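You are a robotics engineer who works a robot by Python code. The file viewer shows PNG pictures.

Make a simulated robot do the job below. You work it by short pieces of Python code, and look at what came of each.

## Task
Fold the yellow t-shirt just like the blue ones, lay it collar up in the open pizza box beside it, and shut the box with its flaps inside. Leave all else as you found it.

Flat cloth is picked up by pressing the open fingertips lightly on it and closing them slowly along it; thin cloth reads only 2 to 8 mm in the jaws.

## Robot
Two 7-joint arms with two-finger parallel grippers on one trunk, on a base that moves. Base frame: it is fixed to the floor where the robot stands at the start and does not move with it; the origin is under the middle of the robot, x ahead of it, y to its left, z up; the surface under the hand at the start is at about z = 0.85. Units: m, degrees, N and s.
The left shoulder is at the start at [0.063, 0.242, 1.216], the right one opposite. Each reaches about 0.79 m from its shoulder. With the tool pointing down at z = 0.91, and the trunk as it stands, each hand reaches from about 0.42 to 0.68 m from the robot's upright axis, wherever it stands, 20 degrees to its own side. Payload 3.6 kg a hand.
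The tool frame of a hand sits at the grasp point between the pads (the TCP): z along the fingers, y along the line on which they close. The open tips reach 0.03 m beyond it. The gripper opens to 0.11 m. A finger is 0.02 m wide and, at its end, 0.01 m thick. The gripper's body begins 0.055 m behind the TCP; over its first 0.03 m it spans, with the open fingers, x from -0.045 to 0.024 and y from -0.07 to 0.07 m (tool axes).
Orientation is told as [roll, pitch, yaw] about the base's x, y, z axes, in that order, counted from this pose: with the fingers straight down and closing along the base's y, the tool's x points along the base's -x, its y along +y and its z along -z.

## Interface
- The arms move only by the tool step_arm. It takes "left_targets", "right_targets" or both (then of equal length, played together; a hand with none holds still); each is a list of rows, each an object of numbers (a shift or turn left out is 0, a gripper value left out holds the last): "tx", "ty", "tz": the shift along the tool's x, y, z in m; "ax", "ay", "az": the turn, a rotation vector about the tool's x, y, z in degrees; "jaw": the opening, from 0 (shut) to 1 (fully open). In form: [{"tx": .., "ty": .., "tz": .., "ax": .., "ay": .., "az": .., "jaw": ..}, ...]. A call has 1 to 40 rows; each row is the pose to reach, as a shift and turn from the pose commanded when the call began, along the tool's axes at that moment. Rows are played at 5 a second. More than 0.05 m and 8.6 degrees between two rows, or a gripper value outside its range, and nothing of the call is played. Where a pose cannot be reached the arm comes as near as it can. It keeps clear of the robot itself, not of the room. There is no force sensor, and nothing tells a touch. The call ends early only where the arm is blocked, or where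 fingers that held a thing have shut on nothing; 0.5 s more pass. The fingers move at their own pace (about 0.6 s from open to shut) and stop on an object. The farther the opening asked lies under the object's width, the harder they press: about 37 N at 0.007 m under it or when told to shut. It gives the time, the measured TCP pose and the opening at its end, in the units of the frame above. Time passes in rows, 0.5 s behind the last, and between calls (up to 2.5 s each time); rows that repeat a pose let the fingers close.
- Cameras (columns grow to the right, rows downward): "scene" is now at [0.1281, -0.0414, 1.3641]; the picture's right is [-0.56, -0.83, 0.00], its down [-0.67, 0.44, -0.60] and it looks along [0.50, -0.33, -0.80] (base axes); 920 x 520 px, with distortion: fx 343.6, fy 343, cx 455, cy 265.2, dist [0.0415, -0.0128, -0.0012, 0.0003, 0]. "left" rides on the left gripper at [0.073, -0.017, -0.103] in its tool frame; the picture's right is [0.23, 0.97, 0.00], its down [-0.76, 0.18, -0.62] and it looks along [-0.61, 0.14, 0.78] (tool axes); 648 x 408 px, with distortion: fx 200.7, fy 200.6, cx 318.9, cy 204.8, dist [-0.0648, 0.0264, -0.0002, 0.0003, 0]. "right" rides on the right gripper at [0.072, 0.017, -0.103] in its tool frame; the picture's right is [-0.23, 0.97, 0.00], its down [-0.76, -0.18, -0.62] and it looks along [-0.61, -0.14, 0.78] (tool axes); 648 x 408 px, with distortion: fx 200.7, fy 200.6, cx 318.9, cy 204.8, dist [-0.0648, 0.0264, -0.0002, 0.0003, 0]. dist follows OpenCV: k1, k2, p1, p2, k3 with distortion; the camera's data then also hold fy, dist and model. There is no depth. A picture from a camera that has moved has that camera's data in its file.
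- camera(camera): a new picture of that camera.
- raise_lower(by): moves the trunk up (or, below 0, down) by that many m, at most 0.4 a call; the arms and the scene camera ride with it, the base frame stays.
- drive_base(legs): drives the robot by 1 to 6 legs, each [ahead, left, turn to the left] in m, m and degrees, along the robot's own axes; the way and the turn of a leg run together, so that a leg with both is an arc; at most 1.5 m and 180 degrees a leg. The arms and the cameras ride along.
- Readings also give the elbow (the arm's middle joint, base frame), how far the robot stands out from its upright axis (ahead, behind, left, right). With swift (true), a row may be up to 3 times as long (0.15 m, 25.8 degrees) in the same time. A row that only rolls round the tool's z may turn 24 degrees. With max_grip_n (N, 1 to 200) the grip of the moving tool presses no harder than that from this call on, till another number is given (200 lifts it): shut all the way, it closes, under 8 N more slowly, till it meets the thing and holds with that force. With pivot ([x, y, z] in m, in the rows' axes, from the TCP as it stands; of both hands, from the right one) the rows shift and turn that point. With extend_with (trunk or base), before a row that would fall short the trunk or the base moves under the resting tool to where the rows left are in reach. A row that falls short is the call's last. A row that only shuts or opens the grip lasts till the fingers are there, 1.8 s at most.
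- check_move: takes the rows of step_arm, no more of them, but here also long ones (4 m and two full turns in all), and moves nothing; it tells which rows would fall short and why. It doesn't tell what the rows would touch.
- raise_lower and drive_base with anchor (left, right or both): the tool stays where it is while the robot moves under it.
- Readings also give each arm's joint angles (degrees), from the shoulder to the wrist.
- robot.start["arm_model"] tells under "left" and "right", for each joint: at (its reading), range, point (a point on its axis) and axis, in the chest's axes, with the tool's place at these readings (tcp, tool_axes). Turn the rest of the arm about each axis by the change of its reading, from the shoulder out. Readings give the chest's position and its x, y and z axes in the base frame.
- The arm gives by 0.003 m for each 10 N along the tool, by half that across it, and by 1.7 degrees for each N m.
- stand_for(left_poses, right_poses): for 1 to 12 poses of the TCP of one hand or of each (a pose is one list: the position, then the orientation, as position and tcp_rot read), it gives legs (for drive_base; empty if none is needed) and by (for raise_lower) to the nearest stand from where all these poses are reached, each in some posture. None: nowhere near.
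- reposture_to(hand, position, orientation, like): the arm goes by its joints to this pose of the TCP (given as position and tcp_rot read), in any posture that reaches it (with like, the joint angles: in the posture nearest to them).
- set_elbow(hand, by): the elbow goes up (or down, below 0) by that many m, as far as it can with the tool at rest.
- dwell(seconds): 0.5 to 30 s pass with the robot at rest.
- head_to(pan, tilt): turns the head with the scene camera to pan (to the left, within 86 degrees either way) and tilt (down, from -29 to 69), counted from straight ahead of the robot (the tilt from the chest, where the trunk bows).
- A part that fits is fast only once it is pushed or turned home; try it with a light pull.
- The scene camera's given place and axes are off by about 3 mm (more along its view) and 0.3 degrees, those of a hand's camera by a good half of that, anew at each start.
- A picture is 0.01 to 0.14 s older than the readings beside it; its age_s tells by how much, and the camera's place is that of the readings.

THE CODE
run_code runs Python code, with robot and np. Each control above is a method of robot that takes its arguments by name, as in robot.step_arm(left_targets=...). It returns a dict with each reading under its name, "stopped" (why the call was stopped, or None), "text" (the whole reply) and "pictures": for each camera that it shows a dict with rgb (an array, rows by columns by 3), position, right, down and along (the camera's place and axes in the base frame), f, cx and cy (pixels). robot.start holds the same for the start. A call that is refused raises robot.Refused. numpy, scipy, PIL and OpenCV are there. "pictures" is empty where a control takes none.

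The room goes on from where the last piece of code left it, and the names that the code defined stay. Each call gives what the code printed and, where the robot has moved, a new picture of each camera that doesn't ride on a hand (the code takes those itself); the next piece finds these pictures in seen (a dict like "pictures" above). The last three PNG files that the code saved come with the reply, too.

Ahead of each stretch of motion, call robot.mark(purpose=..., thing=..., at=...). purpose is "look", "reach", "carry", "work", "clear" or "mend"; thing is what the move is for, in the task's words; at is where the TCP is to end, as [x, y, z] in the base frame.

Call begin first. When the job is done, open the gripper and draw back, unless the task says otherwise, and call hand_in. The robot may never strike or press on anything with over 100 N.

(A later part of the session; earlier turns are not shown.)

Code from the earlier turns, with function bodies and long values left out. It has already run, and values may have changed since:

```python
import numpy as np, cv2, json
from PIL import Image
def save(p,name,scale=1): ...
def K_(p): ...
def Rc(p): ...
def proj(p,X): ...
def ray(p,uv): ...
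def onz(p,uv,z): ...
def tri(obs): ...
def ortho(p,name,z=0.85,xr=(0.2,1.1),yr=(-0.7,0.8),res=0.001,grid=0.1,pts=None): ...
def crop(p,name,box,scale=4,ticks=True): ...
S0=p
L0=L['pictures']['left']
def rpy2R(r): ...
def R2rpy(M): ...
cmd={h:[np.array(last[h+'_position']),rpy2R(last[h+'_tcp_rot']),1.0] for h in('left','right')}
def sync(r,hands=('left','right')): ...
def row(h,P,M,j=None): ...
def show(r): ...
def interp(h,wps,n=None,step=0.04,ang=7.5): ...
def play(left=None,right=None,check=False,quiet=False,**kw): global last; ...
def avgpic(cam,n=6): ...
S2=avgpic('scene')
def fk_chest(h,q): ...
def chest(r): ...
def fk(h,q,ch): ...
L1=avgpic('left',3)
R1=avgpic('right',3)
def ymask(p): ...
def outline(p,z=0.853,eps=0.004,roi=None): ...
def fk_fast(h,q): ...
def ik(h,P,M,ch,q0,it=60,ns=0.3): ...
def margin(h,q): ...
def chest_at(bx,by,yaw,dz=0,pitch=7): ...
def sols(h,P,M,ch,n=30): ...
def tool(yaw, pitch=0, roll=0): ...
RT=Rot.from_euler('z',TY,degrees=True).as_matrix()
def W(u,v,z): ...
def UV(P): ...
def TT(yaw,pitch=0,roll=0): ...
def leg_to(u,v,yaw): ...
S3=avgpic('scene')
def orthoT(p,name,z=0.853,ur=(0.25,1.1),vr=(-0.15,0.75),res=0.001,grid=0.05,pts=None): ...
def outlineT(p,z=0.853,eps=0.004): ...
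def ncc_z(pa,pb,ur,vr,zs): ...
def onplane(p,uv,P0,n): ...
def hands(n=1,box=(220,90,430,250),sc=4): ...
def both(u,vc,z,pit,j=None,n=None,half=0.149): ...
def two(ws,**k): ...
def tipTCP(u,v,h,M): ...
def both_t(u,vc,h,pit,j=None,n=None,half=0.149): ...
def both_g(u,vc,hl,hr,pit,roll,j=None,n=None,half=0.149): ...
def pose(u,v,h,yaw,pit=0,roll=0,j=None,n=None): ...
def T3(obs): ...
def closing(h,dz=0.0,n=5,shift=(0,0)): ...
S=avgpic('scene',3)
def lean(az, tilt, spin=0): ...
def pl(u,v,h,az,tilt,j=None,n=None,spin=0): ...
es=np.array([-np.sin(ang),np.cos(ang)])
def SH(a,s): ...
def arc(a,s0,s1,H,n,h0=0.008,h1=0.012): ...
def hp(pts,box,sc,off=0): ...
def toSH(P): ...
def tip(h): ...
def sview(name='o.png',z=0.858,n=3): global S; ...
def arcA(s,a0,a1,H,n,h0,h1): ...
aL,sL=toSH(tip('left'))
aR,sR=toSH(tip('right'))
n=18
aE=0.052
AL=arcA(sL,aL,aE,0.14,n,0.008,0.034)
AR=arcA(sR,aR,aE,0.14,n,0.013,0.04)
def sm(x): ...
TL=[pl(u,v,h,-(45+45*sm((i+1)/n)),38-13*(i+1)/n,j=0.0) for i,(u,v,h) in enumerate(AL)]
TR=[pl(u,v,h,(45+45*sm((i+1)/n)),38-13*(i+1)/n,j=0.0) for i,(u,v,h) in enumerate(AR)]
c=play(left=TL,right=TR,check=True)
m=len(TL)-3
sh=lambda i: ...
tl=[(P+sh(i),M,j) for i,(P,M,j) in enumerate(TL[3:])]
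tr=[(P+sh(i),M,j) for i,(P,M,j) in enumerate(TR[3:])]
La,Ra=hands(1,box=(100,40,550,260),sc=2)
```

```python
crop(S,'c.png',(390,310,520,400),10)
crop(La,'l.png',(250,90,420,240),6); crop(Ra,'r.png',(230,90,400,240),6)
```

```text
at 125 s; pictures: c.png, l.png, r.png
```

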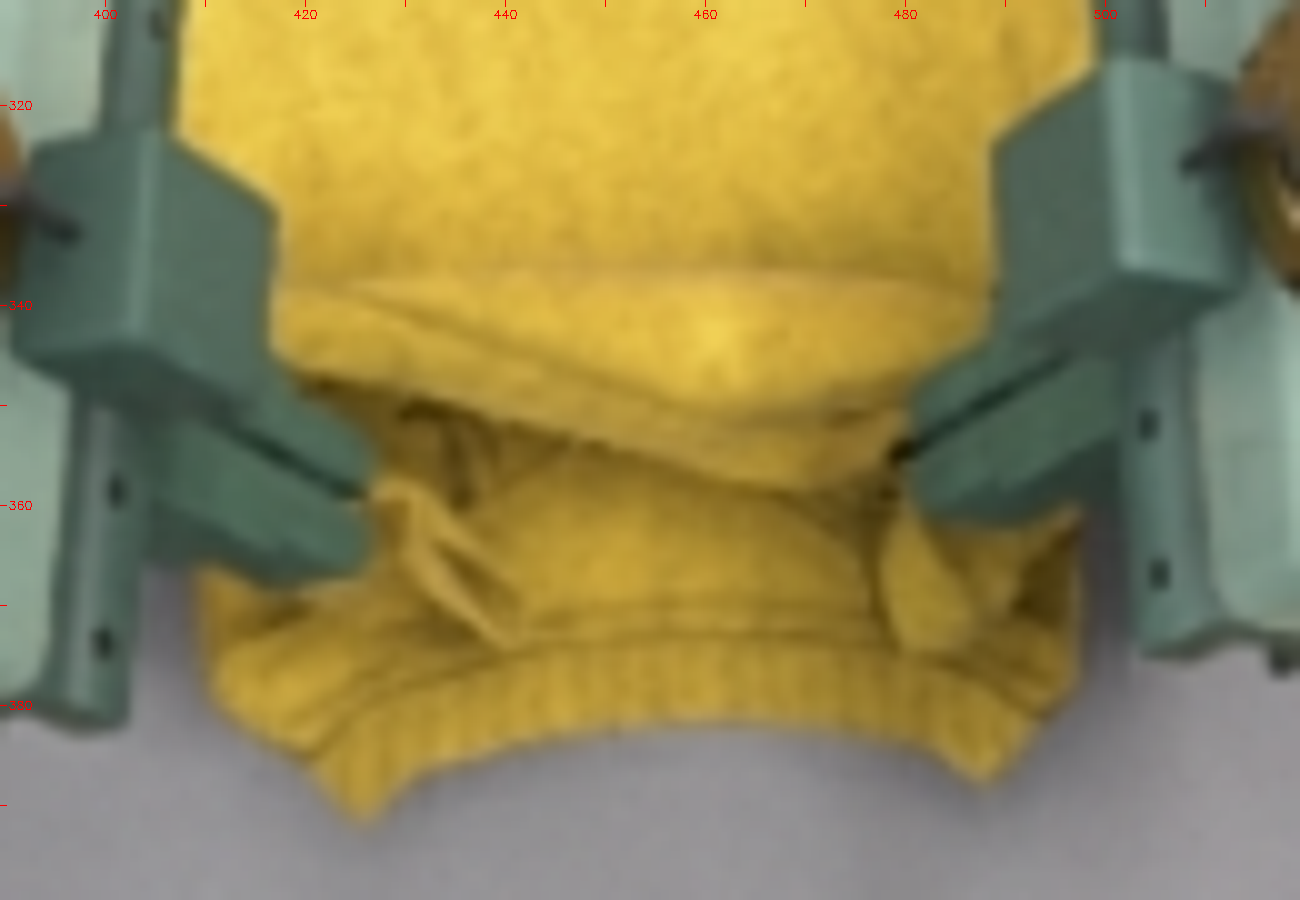

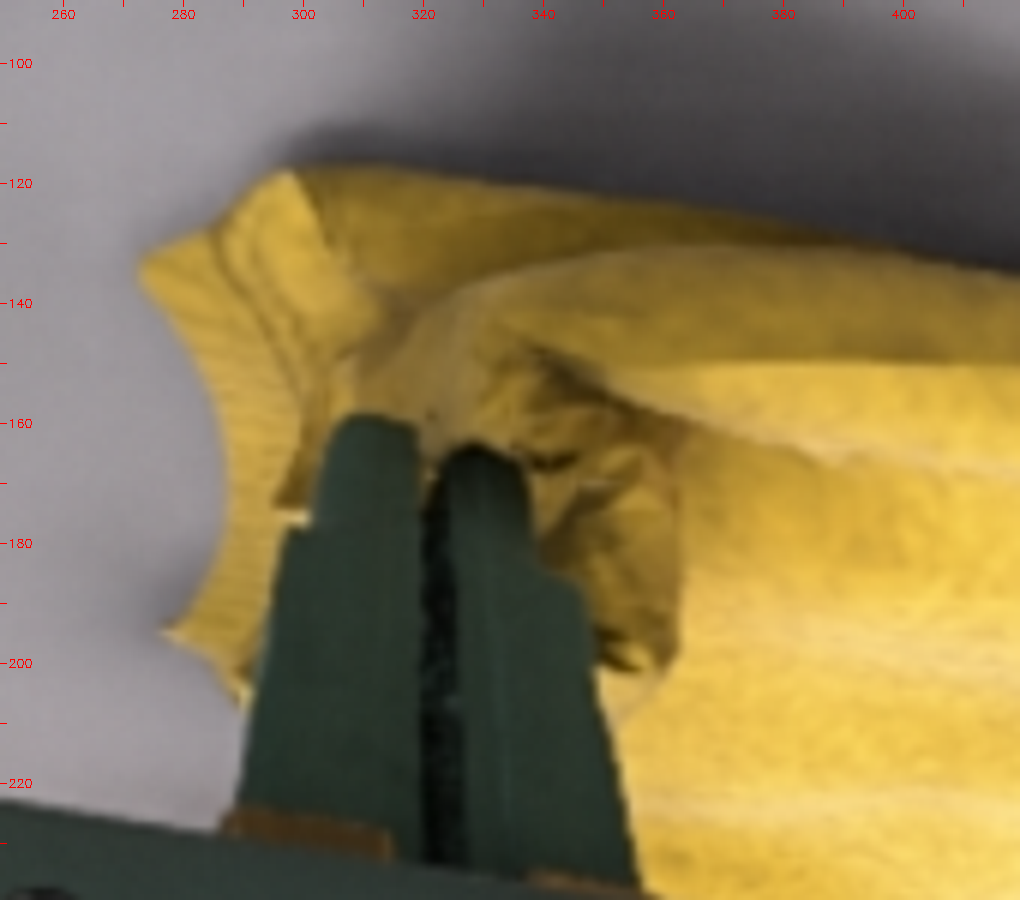

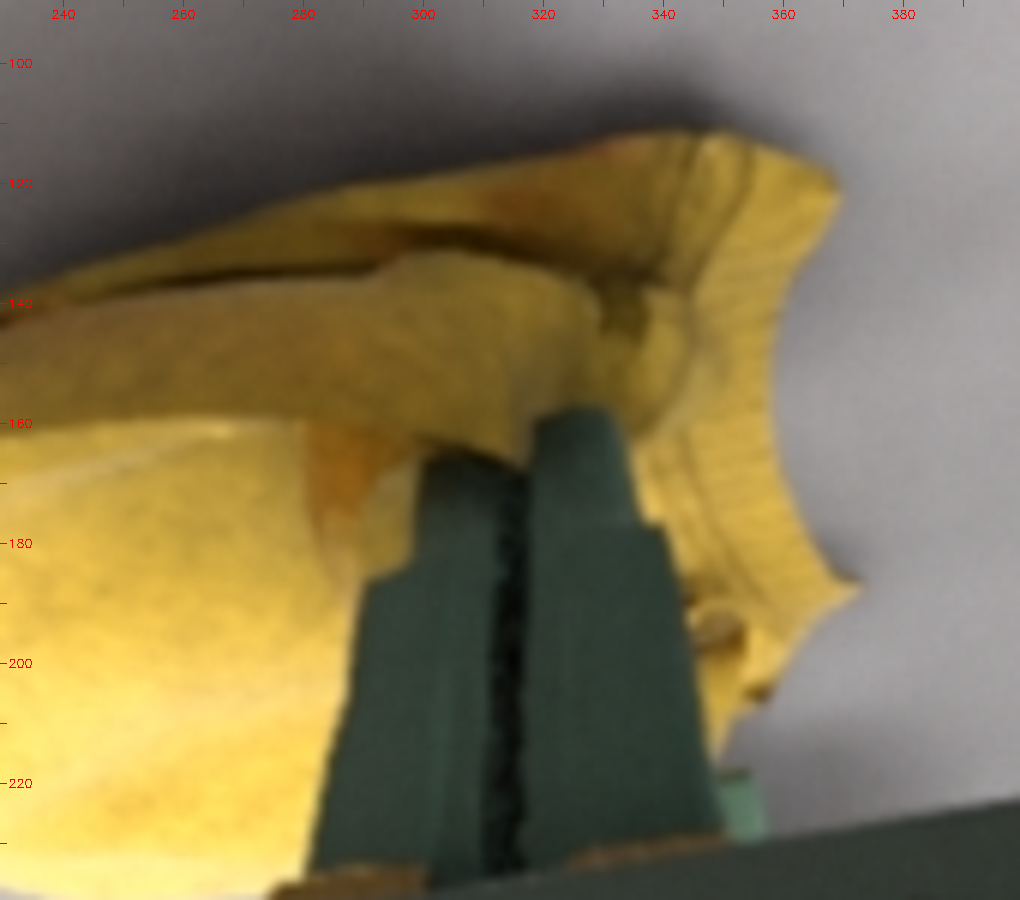

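```python
aL,sL=toSH(tip('left')); aR,sR=toSH(tip('right')); print(aL,sL,aR,sR)
tl=interp('left',[pl(*SH(aL-0.012,sL+0.011),0.028,-90,25,n=2),pl(*SH(aL-0.016,sL+0.012),0.027,-90,25,j=0.15,n=1),pl(*SH(aL-0.032,sL+0.016),0.028,-90,25,j=0.3,n=2),pl(*SH(aL-0.036,sL+0.02),0.065,-90,24,n=2),pl(*SH(0.195,0.058),0.075,-90,18,j=0.36,n=5)])
tr=interp('right',[pl(*SH(aR-0.010,sR-0.011),0.034,90,25,n=2),pl(*SH(aR-0.014,sR-0.012),0.033,90,25,j=0.15,n=1),pl(*SH(aR-0.030,sR-0.016),0.034,90,25,j=0.3,n=2),pl(*SH(aR-0.034,sR-0.02),0.07,90,24,n=2),pl(*SH(0.195,-0.058),0.08,90,18,j=0.36,n=5)])
robot.mark(purpose='clear',thing='yellow t-shirt',at=list(tl[-1][0]))
c=play(left=tl,right=tr,check=True)
if 'every' in c['text']:
    r=play(left=tl,right=tr)
    La,Ra=hands(2,box=(100,20,550,260),sc=2)
    sview(z=0.865)
```

```text
0.051999999999999824 0.05495474478834535 0.05199999999999996 -0.05100465780812556
every row is in reach
t 128.0 stopped None
  left [0.6665, 0.3392, 0.9555] [-0.3, -18.1, -94.5] w 0.0402 q [54.3, 31.6, -72.7, 99.9, 92.1, -89.0, -2.0] elb [0.5379, 0.6551, 1.1489]
  right [0.6616, 0.2045, 0.9608] [0.1, -17.9, 85.7] w 0.0387 q [67.1, 29.9, -88.3, 97.9, 94.7, -77.2, -1.1] elb [0.5121, -0.099, 1.194]
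  base [0.2478, 0.299, -4.3] chest [0.2663, 0.2936, 1.3189] [0.9954, -0.0776, -0.056] trunk [-0.433, 0.33] out [0.48, 0.3, 0.45, 0.44]
  err left [ 1.1 -0.  -1. ] mm 0.3 deg
  err right [ 0.7 -0.3 -0.7] mm 0.3 deg
at 128 s; pictures: scene, h.png, o.png
```

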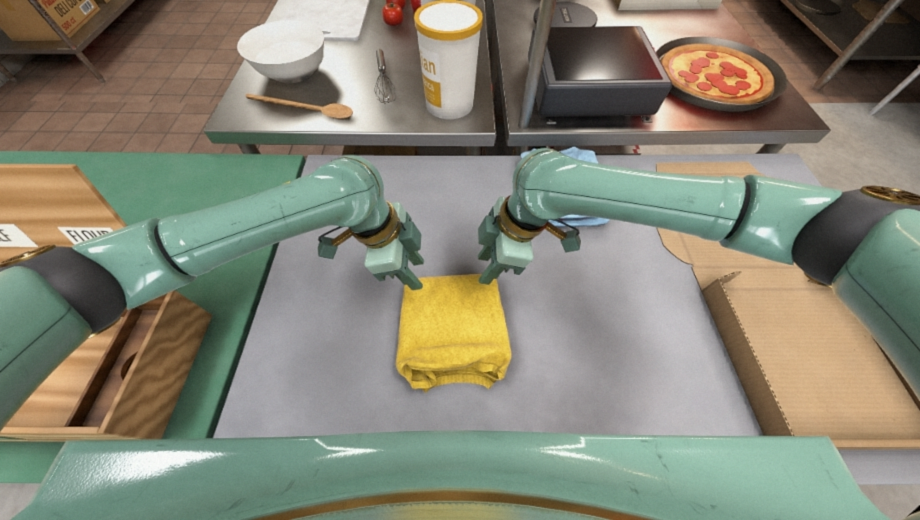

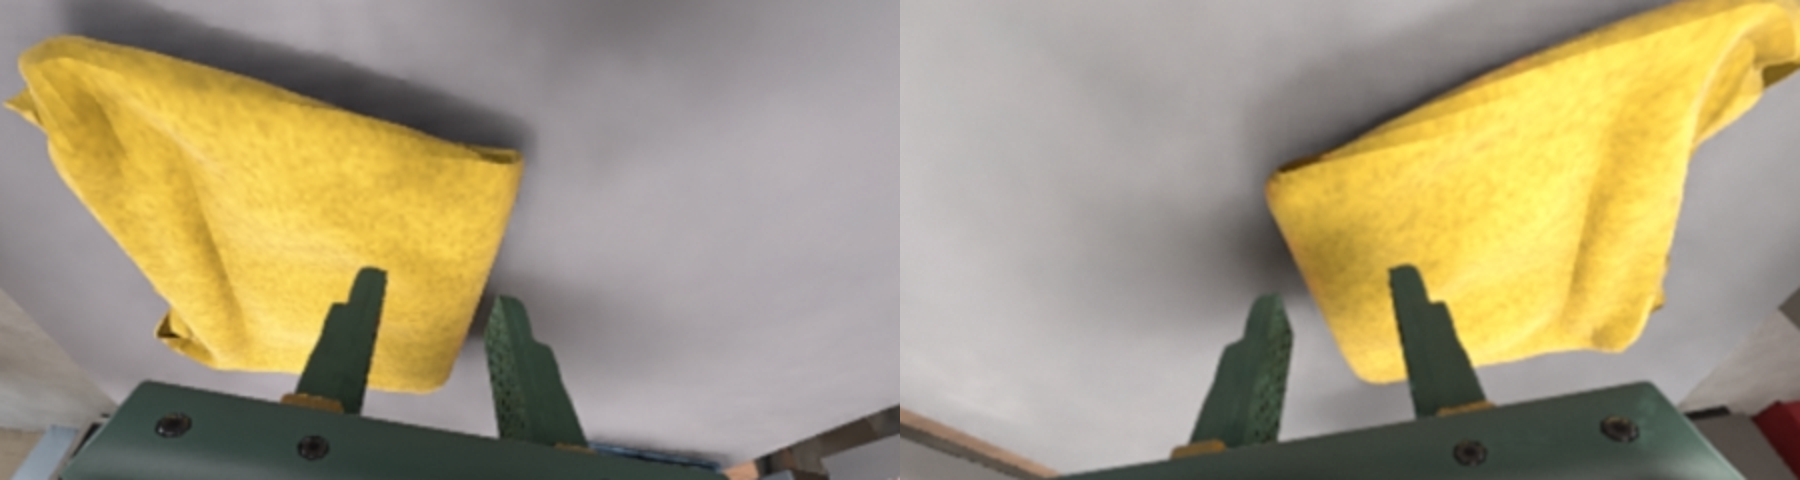

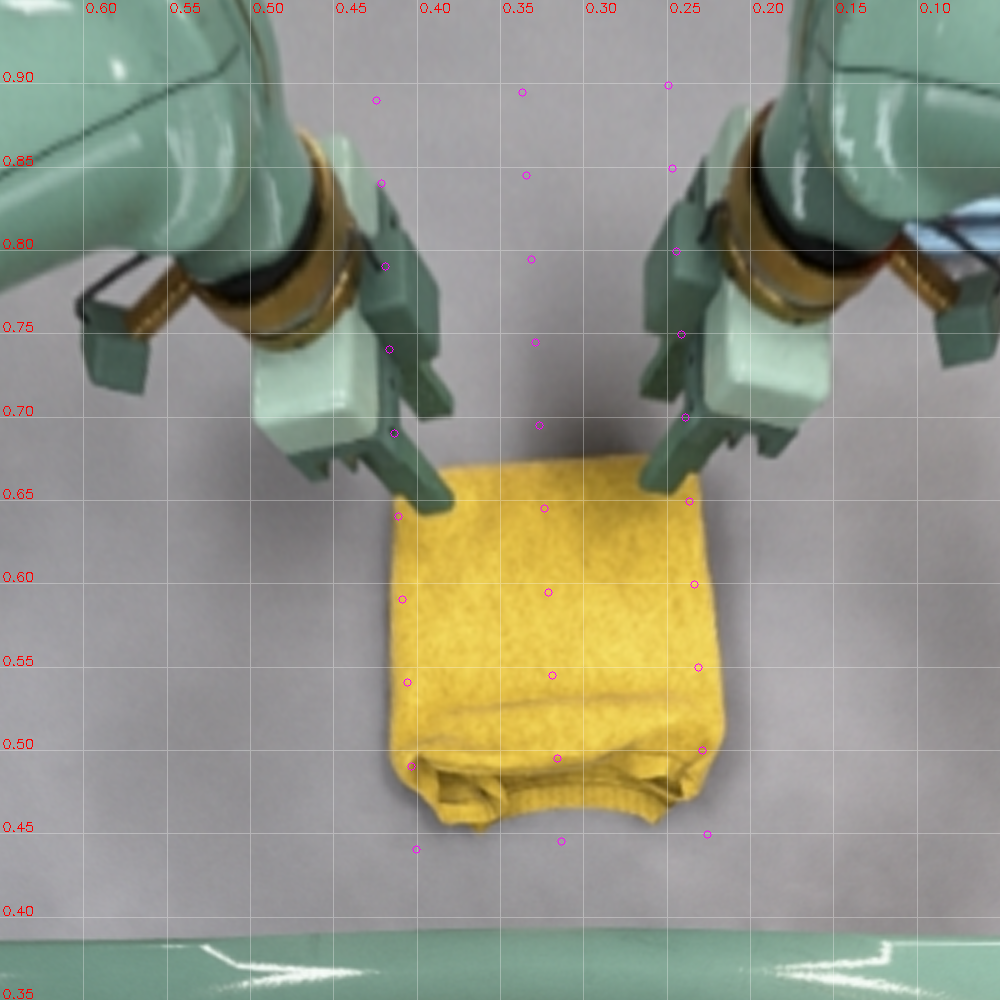

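```python
Sp=S
a=orthoT(S2,None,z=0.855,ur=(0.30,1.06),vr=(-0.52,-0.06),res=0.0007,grid=0.05)
b=orthoT(S3,None,z=0.855,ur=(0.30,1.06),vr=(-0.52,-0.06),res=0.0007,grid=0.05)
c=orthoT(S0,None,z=0.855,ur=(0.30,1.06),vr=(-0.52,-0.06),res=0.0007,grid=0.05)
Image.fromarray(np.hstack([a,b,c])).save('o.png')
crop(S3,'c.png',(600,95,900,325),5)
crop(Sp,'c2.png',(630,150,900,330),5)
```

```text
at 128 s; pictures: o.png, c.png, c2.png
```

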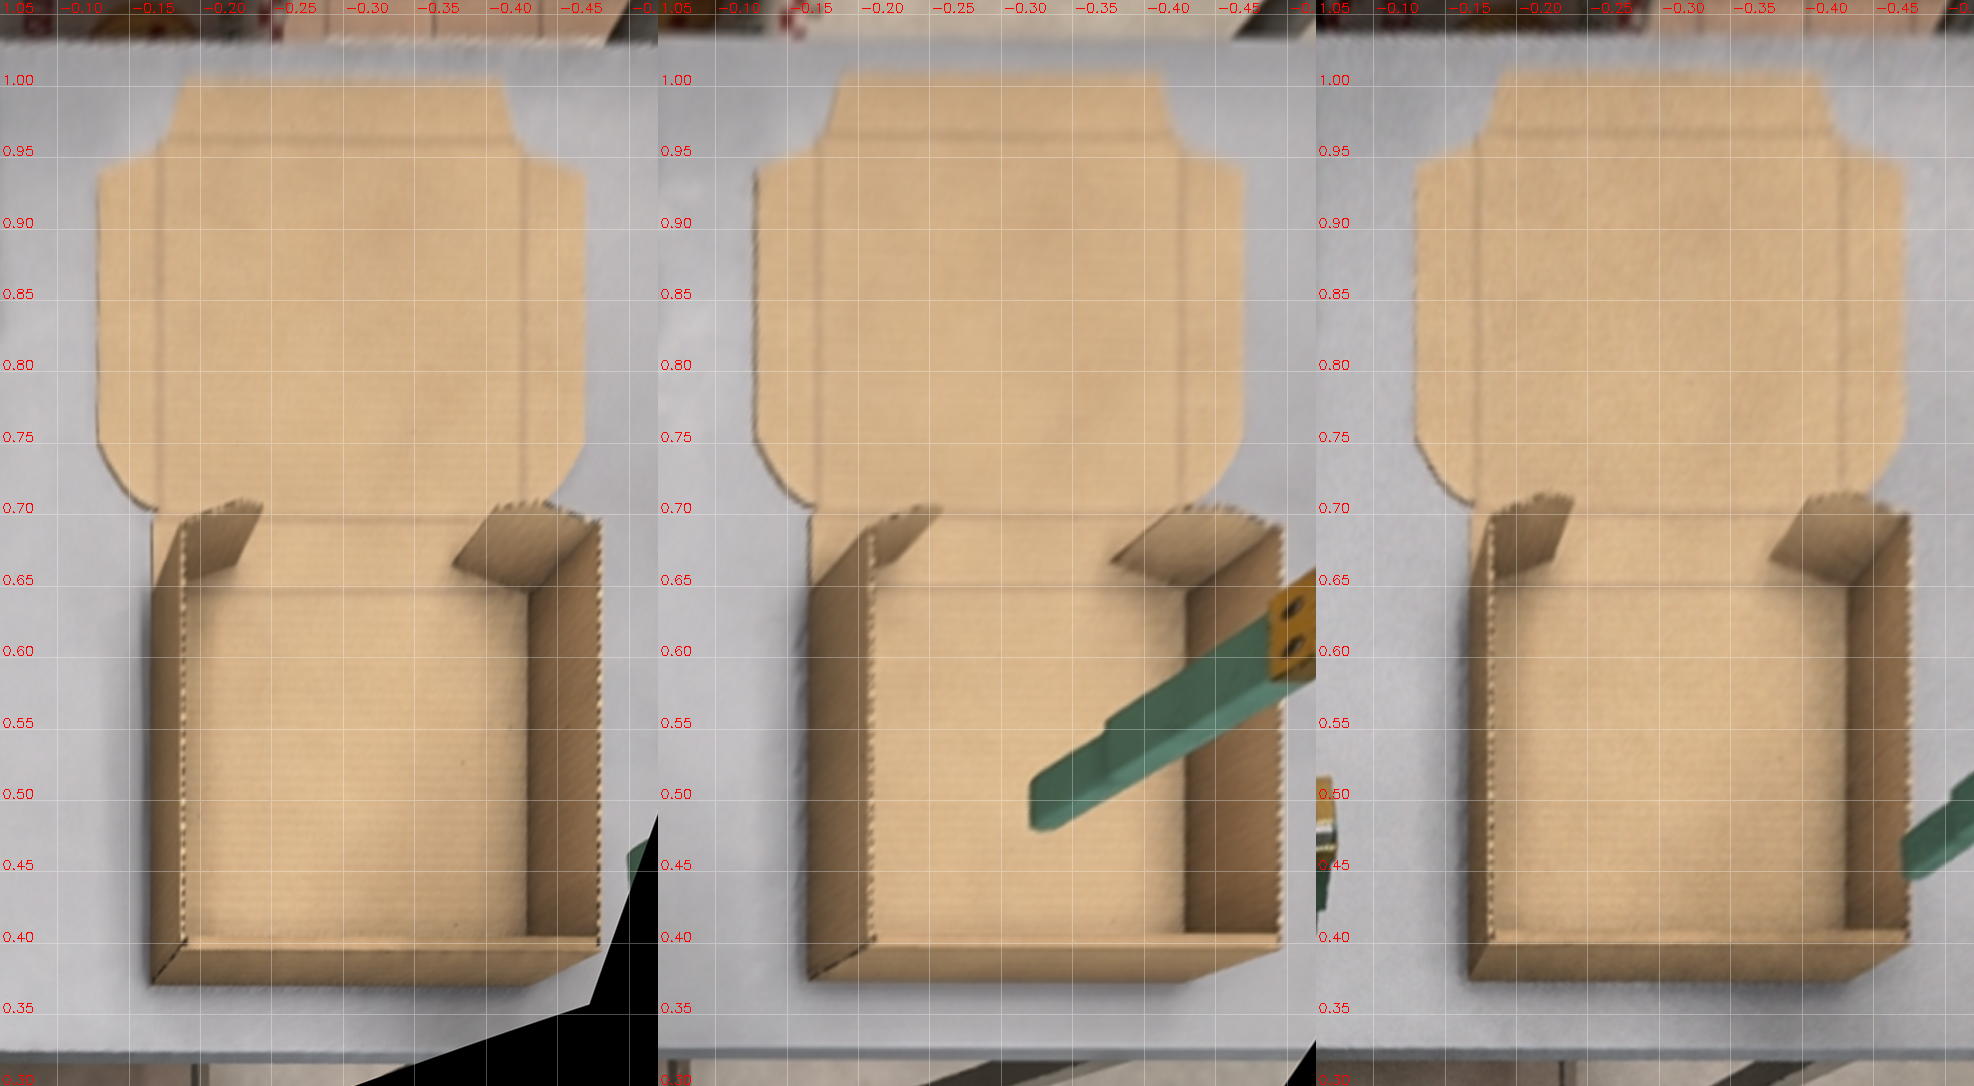

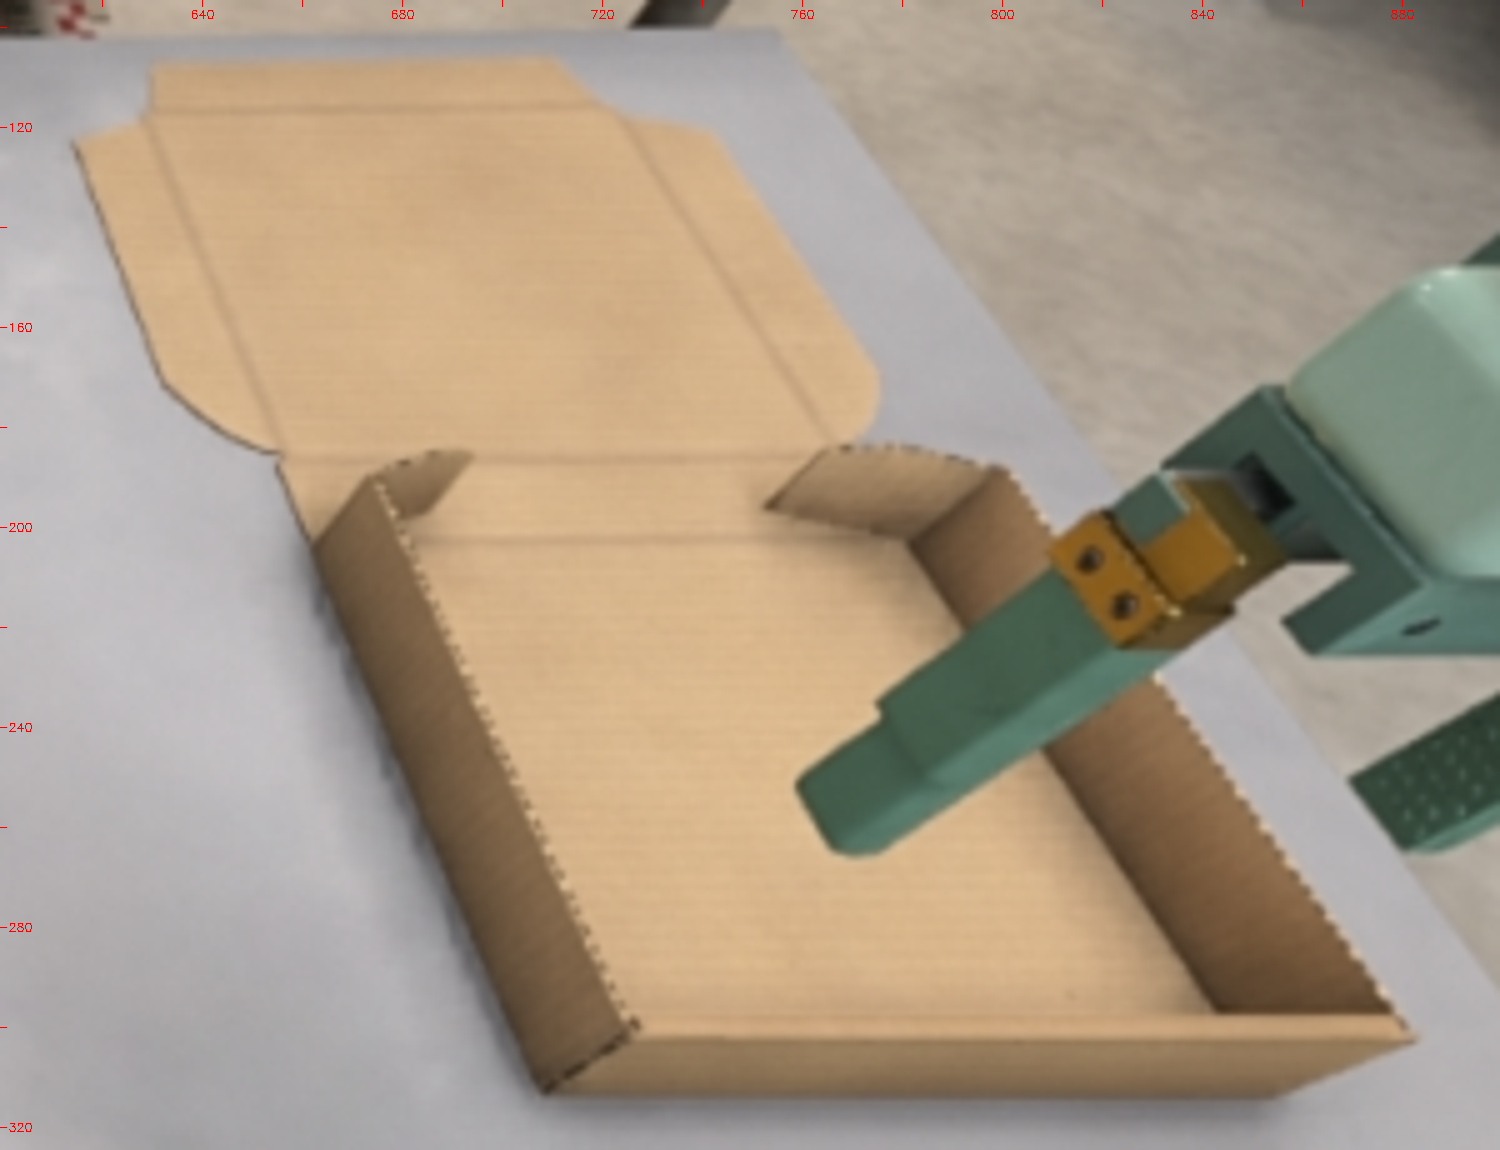

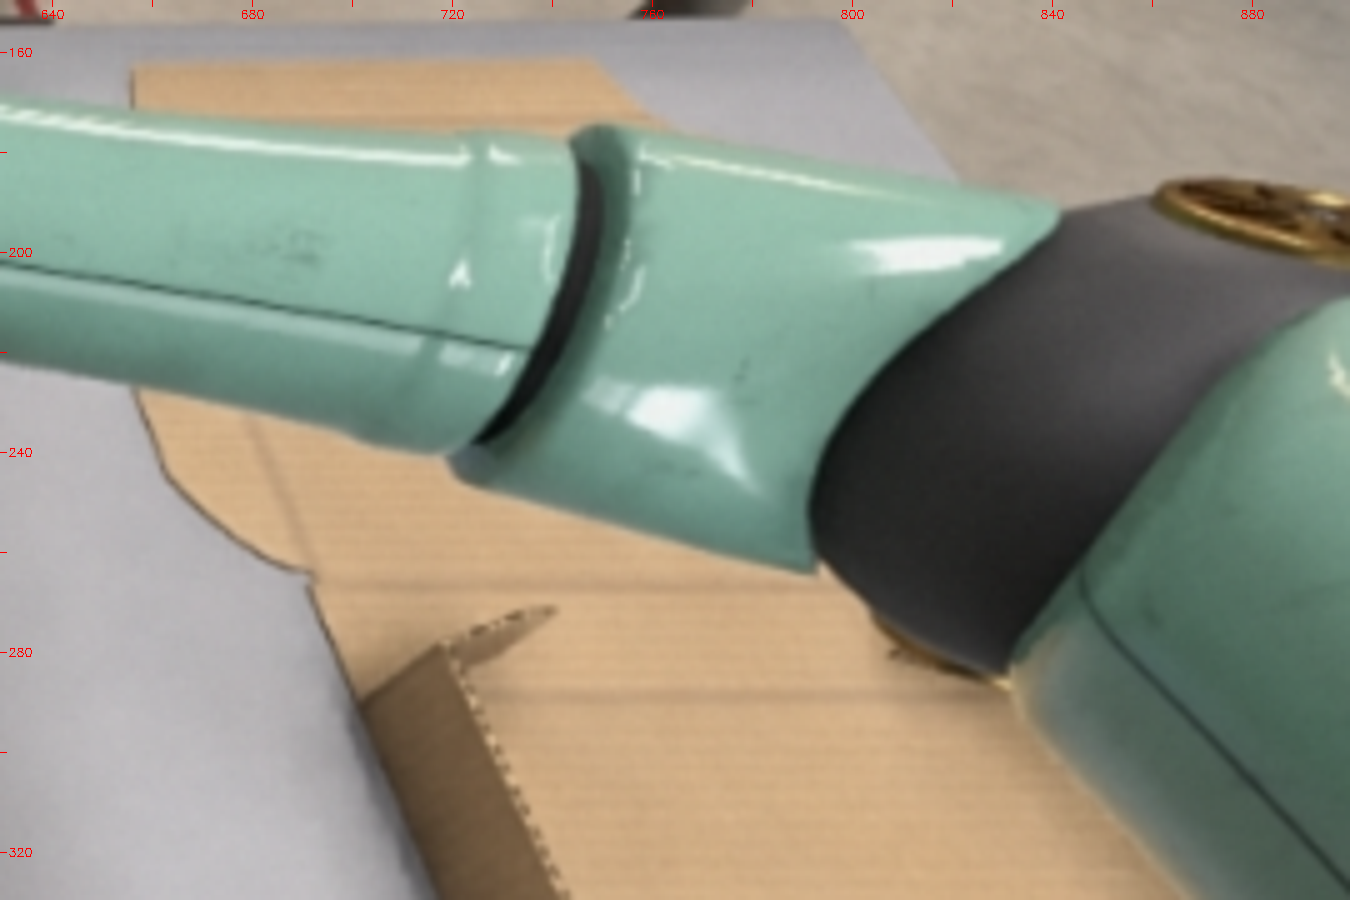

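```python
for z in (0.05,0.12,0.25):
    print(z,'L0',onz(L0,np.array([(432,12),(562,55),(600,45),(530,50),(480,35),(620,5)])/1.5,z)[:,:2].round(2).tolist())
    print(z,'R1',onz(R1,np.array([(703,8),(745,28),(790,17),(850,3)])/2,z)[:,:2].round(2).tolist(),'L1',onz(L1,np.array([(478,8)])/2,z)[:,:2].round(2).tolist())
a=ortho(L0,None,z=0.12,xr=(0.0,0.45),yr=(-0.45,0.45),res=0.001,grid=0.05)
b=ortho(R1,None,z=0.12,xr=(0.0,0.45),yr=(-0.45,0.45),res=0.001,grid=0.05)
Image.fromarray(np.vstack([a,b])).save('o.png')
crop(S3,'c.png',(640,330,900,420),5)
```

```text
0.05 L0 [[0.19, -0.17], [0.19, 0.18], [0.15, 0.27], [0.2, 0.09], [0.2, -0.04], [0.07, 0.28]]
0.05 R1 [[0.12, -0.22], [0.17, -0.14], [0.17, -0.05], [0.18, 0.07]] L1 [[0.18, 0.15]]
0.12 L0 [[0.19, -0.16], [0.19, 0.17], [0.15, 0.25], [0.2, 0.08], [0.21, -0.04], [0.08, 0.26]]
0.12 R1 [[0.13, -0.23], [0.17, -0.16], [0.18, -0.07], [0.18, 0.04]] L1 [[0.19, 0.18]]
0.25 L0 [[0.2, -0.15], [0.21, 0.14], [0.17, 0.21], [0.21, 0.07], [0.22, -0.04], [0.11, 0.22]]
0.25 R1 [[0.14, -0.25], [0.18, -0.18], [0.19, -0.11], [0.19, -0.01]] L1 [[0.2, 0.22]]
at 128 s; pictures: o.png, c.png
```

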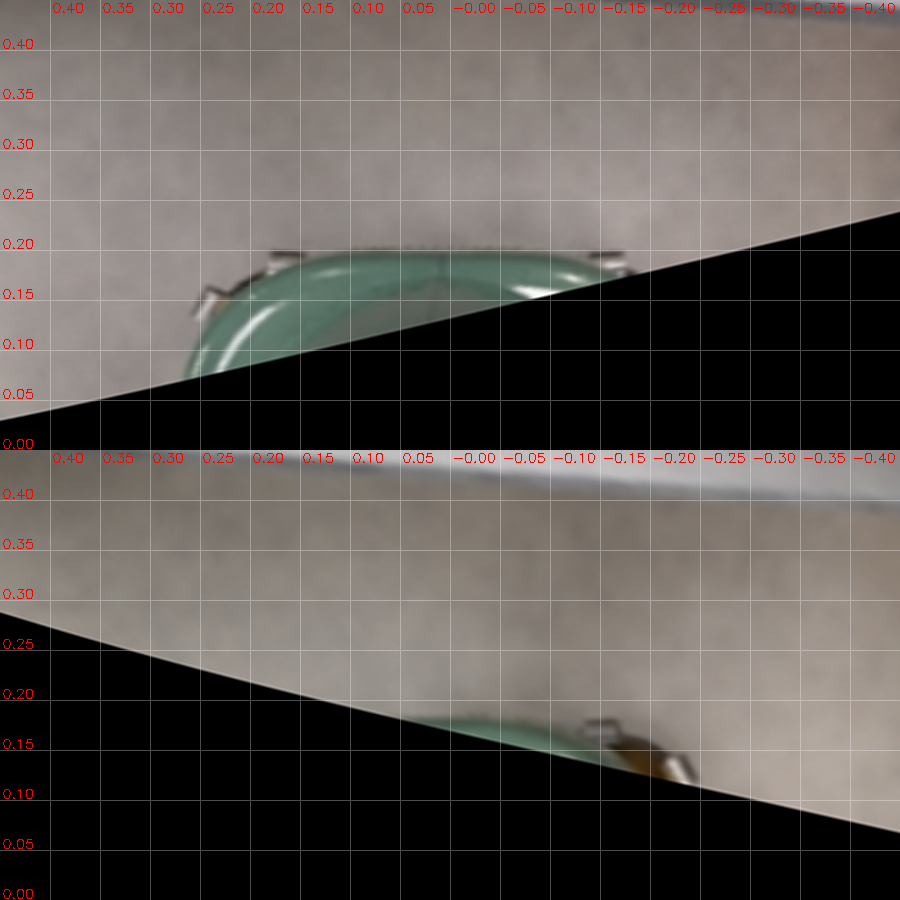

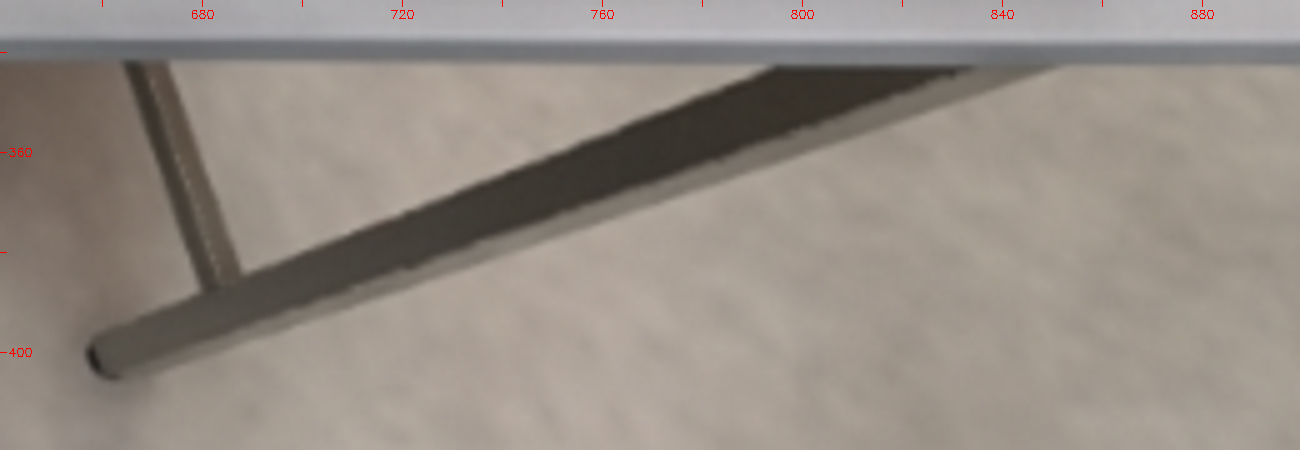

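```python
tl=interp('left',[pl(0.648,0.383,0.035,-87,18,j=0.28,n=2),pl(0.648,0.383,0.005,-87,18,n=3)])
tr=interp('right',[pl(0.654,0.267,0.04,93,18,j=0.285,n=2),pl(0.654,0.267,0.010,93,18,n=3)])
robot.mark(purpose='reach',thing='yellow t-shirt',at=list(tl[-1][0]))
c=play(left=tl,right=tr,check=True)
if 'every' in c['text']:
    r=play(left=tl,right=tr)
    La,Ra=hands(1,box=(220,90,420,230),sc=4)
```

```text
every row is in reach
t 129.5 stopped None
  left [0.6767, 0.3398, 0.8893] [0.1, -18.2, -91.7] w 0.0312 q [48.3, 28.1, -72.7, 89.1, 83.8, -80.1, -9.7] elb [0.523, 0.6391, 1.121]
  right [0.6727, 0.2058, 0.8928] [0.0, -18.2, 88.5] w 0.0318 q [60.1, 25.3, -88.0, 84.8, 90.8, -70.8, -14.6] elb [0.5051, -0.0753, 1.1591]
  base [0.2478, 0.299, -4.3] chest [0.265, 0.2936, 1.319] [0.9955, -0.0775, -0.0548] trunk [-0.433, 0.33] out [0.49, 0.3, 0.43, 0.42]
  err left [ 0.4 -0.4  2.8] mm 0.3 deg
  err right [0.  0.2 1.3] mm 0.2 deg
at 129 s; pictures: scene, h.png
```

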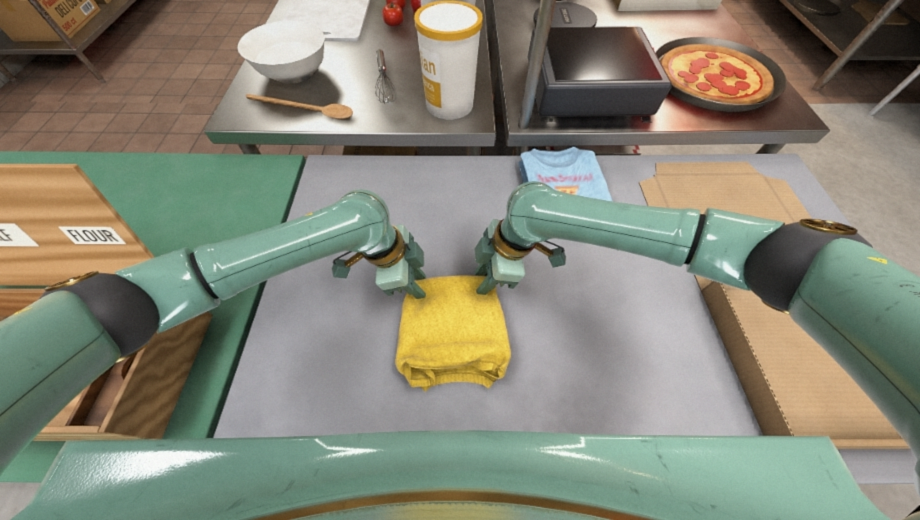

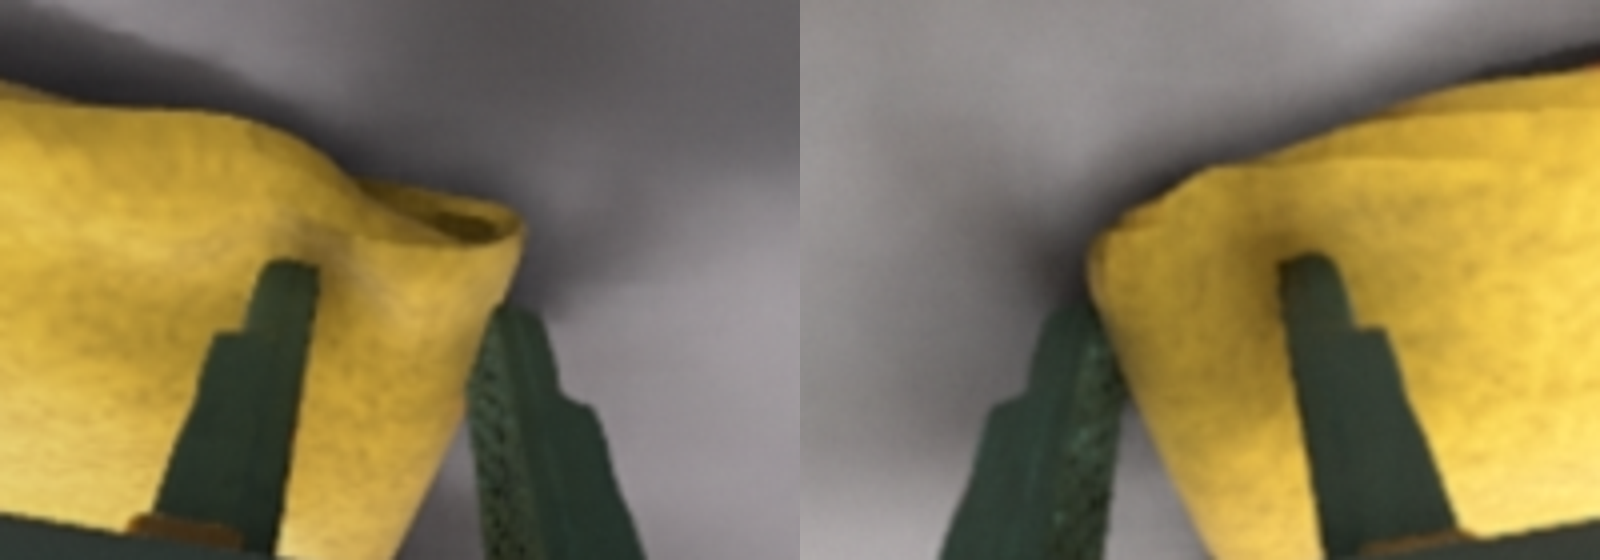

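```python
robot.mark(purpose='carry',thing='yellow t-shirt',at=list(W(0.56,0.37,1.17)))
r=play(left=closing('left',0.0005,5,shift=(-0.006,0)),right=closing('right',-0.0008,5,shift=(-0.006,0)))
La,Ra=hands(1,box=(220,90,420,230),sc=4)
if min(r['left_grip_width'],r['right_grip_width'])>0.0015:
    tl=interp('left',[pl(0.638,0.383,0.03,-87,18,n=2),pl(0.60,0.378,0.11,-88,18,n=3)])
    tr=interp('right',[pl(0.643,0.266,0.035,93,18,n=2),pl(0.603,0.261,0.115,92,18,n=3)])
    r=play(left=tl,right=tr)
    La=avgpic('left',1); Ra=avgpic('right',1)
    Image.fromarray(np.hstack([La['rgb'][:260,100:550],Ra['rgb'][:260,100:550]])).resize((1800,520),Image.BICUBIC).save('h2.png')
```

```text
t 131.0 stopped None
  left [0.6713, 0.3395, 0.8898] [0.1, -18.4, -91.7] w 0.0081 q [47.9, 28.5, -72.8, 90.5, 83.3, -80.0, -8.7] elb [0.5221, 0.6412, 1.1201]
  right [0.6683, 0.2065, 0.8936] [-0.2, -18.2, 88.7] w 0.0087 q [60.0, 25.8, -88.2, 86.2, 90.1, -70.8, -13.6] elb [0.5041, -0.077, 1.1581]
  base [0.2478, 0.299, -4.3] chest [0.2651, 0.2935, 1.3188] [0.9955, -0.0775, -0.0549] trunk [-0.433, 0.33] out [0.49, 0.3, 0.44, 0.42]
  err left [ 1.  -1.2  2.8] mm 0.4 deg
  err right [1.6 0.4 2.9] mm 0.3 deg
t 132.4 stopped None
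  left [0.6283, 0.3391, 0.9907] [0.0, -17.8, -92.4] w 0.0072 q [56.5, 35.0, -74.2, 112.5, 92.9, -92.8, 11.4] elb [0.5379, 0.671, 1.1619]
  right [0.621, 0.203, 0.9959] [-0.3, -18.0, 87.7] w 0.0075 q [69.5, 34.5, -88.5, 110.7, 95.4, -80.9, 6.8] elb [0.5052, -0.12, 1.2091]
  base [0.2477, 0.299, -4.3] chest [0.2658, 0.2934, 1.3189] [0.9954, -0.0776, -0.0556] trunk [-0.433, 0.33] out [0.44, 0.3, 0.46, 0.46]
  err left [ 0.1  0.1 -0.8] mm 0.2 deg
  err right [-0.2 -0.6 -0.6] mm 0.3 deg
at 132 s; pictures: scene, h.png, h2.png
```

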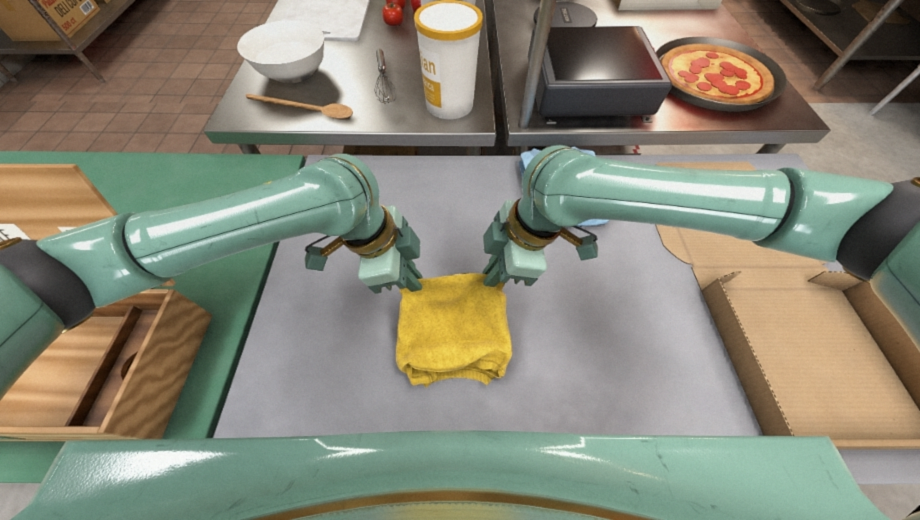

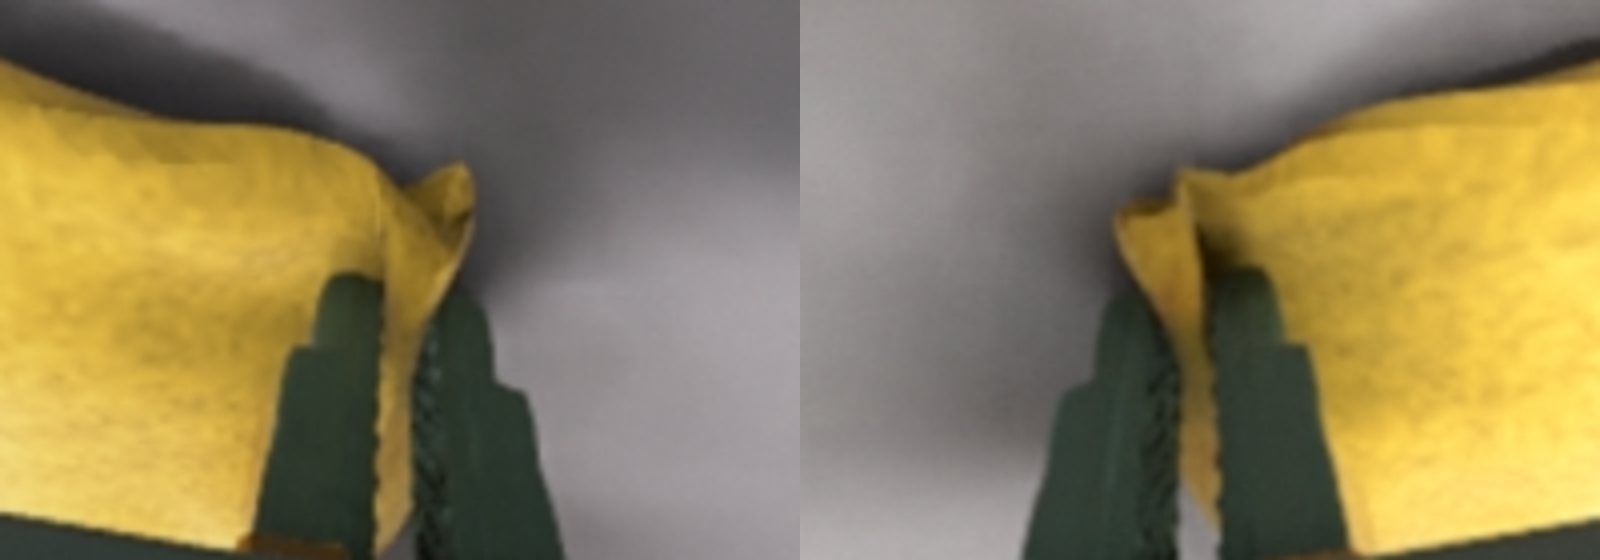

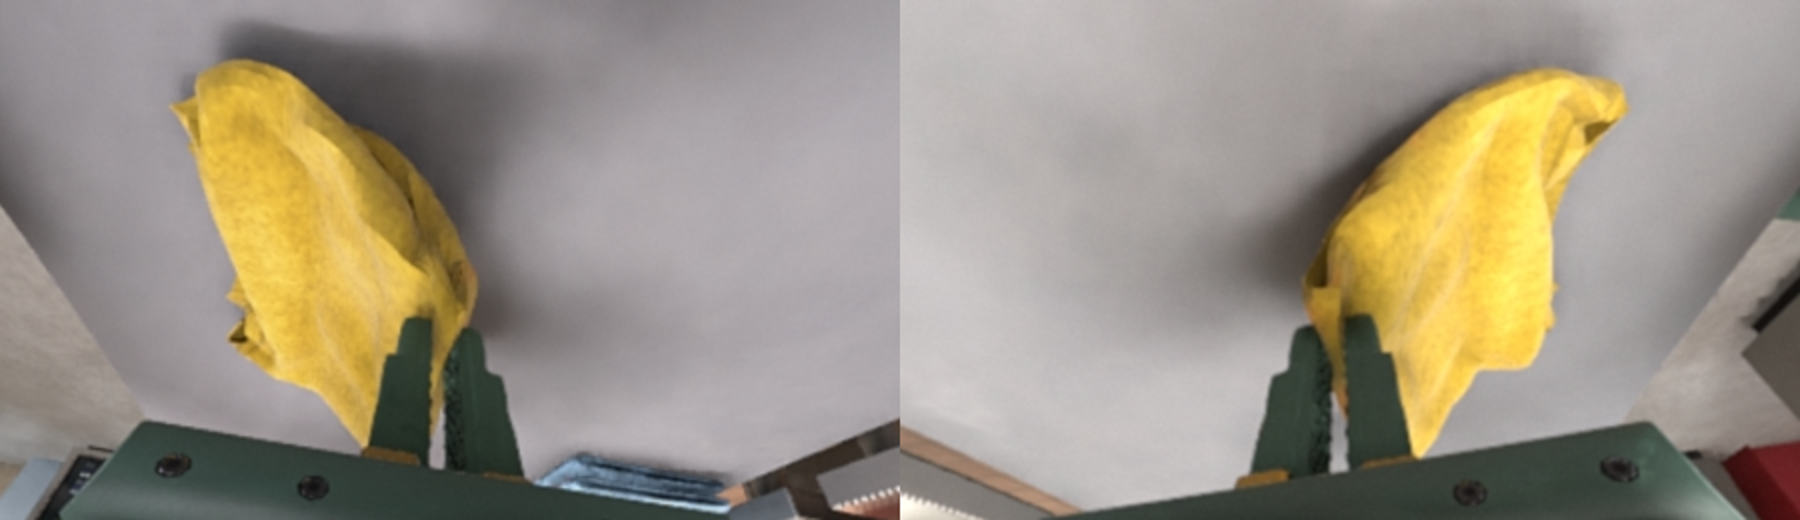

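```python
tl=interp('left',[pl(0.585,0.375,0.19,-89,18,n=3),pl(0.60,0.374,0.25,-90,18,n=3),pl(0.62,0.374,0.295,-90,18,n=3)])
tr=interp('right',[pl(0.587,0.257,0.195,91,18,n=3),pl(0.60,0.256,0.255,90,18,n=3),pl(0.62,0.256,0.30,90,18,n=3)])
robot.mark(purpose='carry',thing='yellow t-shirt',at=list(tl[-1][0]))
c=play(left=tl,right=tr,check=True)
if 'every' in c['text']:
    r=play(left=tl,right=tr)
    La=avgpic('left',1); Ra=avgpic('right',1)
    Image.fromarray(np.hstack([La['rgb'][:260,100:550],Ra['rgb'][:260,100:550]])).resize((1800,520),Image.BICUBIC).save('h2.png')
    S=avgpic('scene',2); crop(S,'c.png',(350,150,560,350),5)
```

```text
every row is in reach
t 134.6 stopped None
  left [0.6488, 0.3331, 1.1756] [0.1, -18.2, -94.5] w 0.0072 q [82.7, 33.9, -70.3, 113.6, 125.2, -107.1, 22.3] elb [0.5861, 0.6631, 1.278]
  right [0.6372, 0.1972, 1.1811] [0.0, -18.2, 85.5] w 0.0075 q [93.8, 35.6, -82.4, 113.5, 125.9, -94.9, 16.6] elb [0.5241, -0.1281, 1.325]
  base [0.2478, 0.299, -4.3] chest [0.2659, 0.2934, 1.3189] [0.9954, -0.0776, -0.0556] trunk [-0.433, 0.33] out [0.46, 0.3, 0.46, 0.47]
  err left [ 0.6 -0.3 -0.9] mm 0.2 deg
  err right [-0.2 -0.1 -0.4] mm 0.2 deg
at 135 s; pictures: scene, h2.png, c.png
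```

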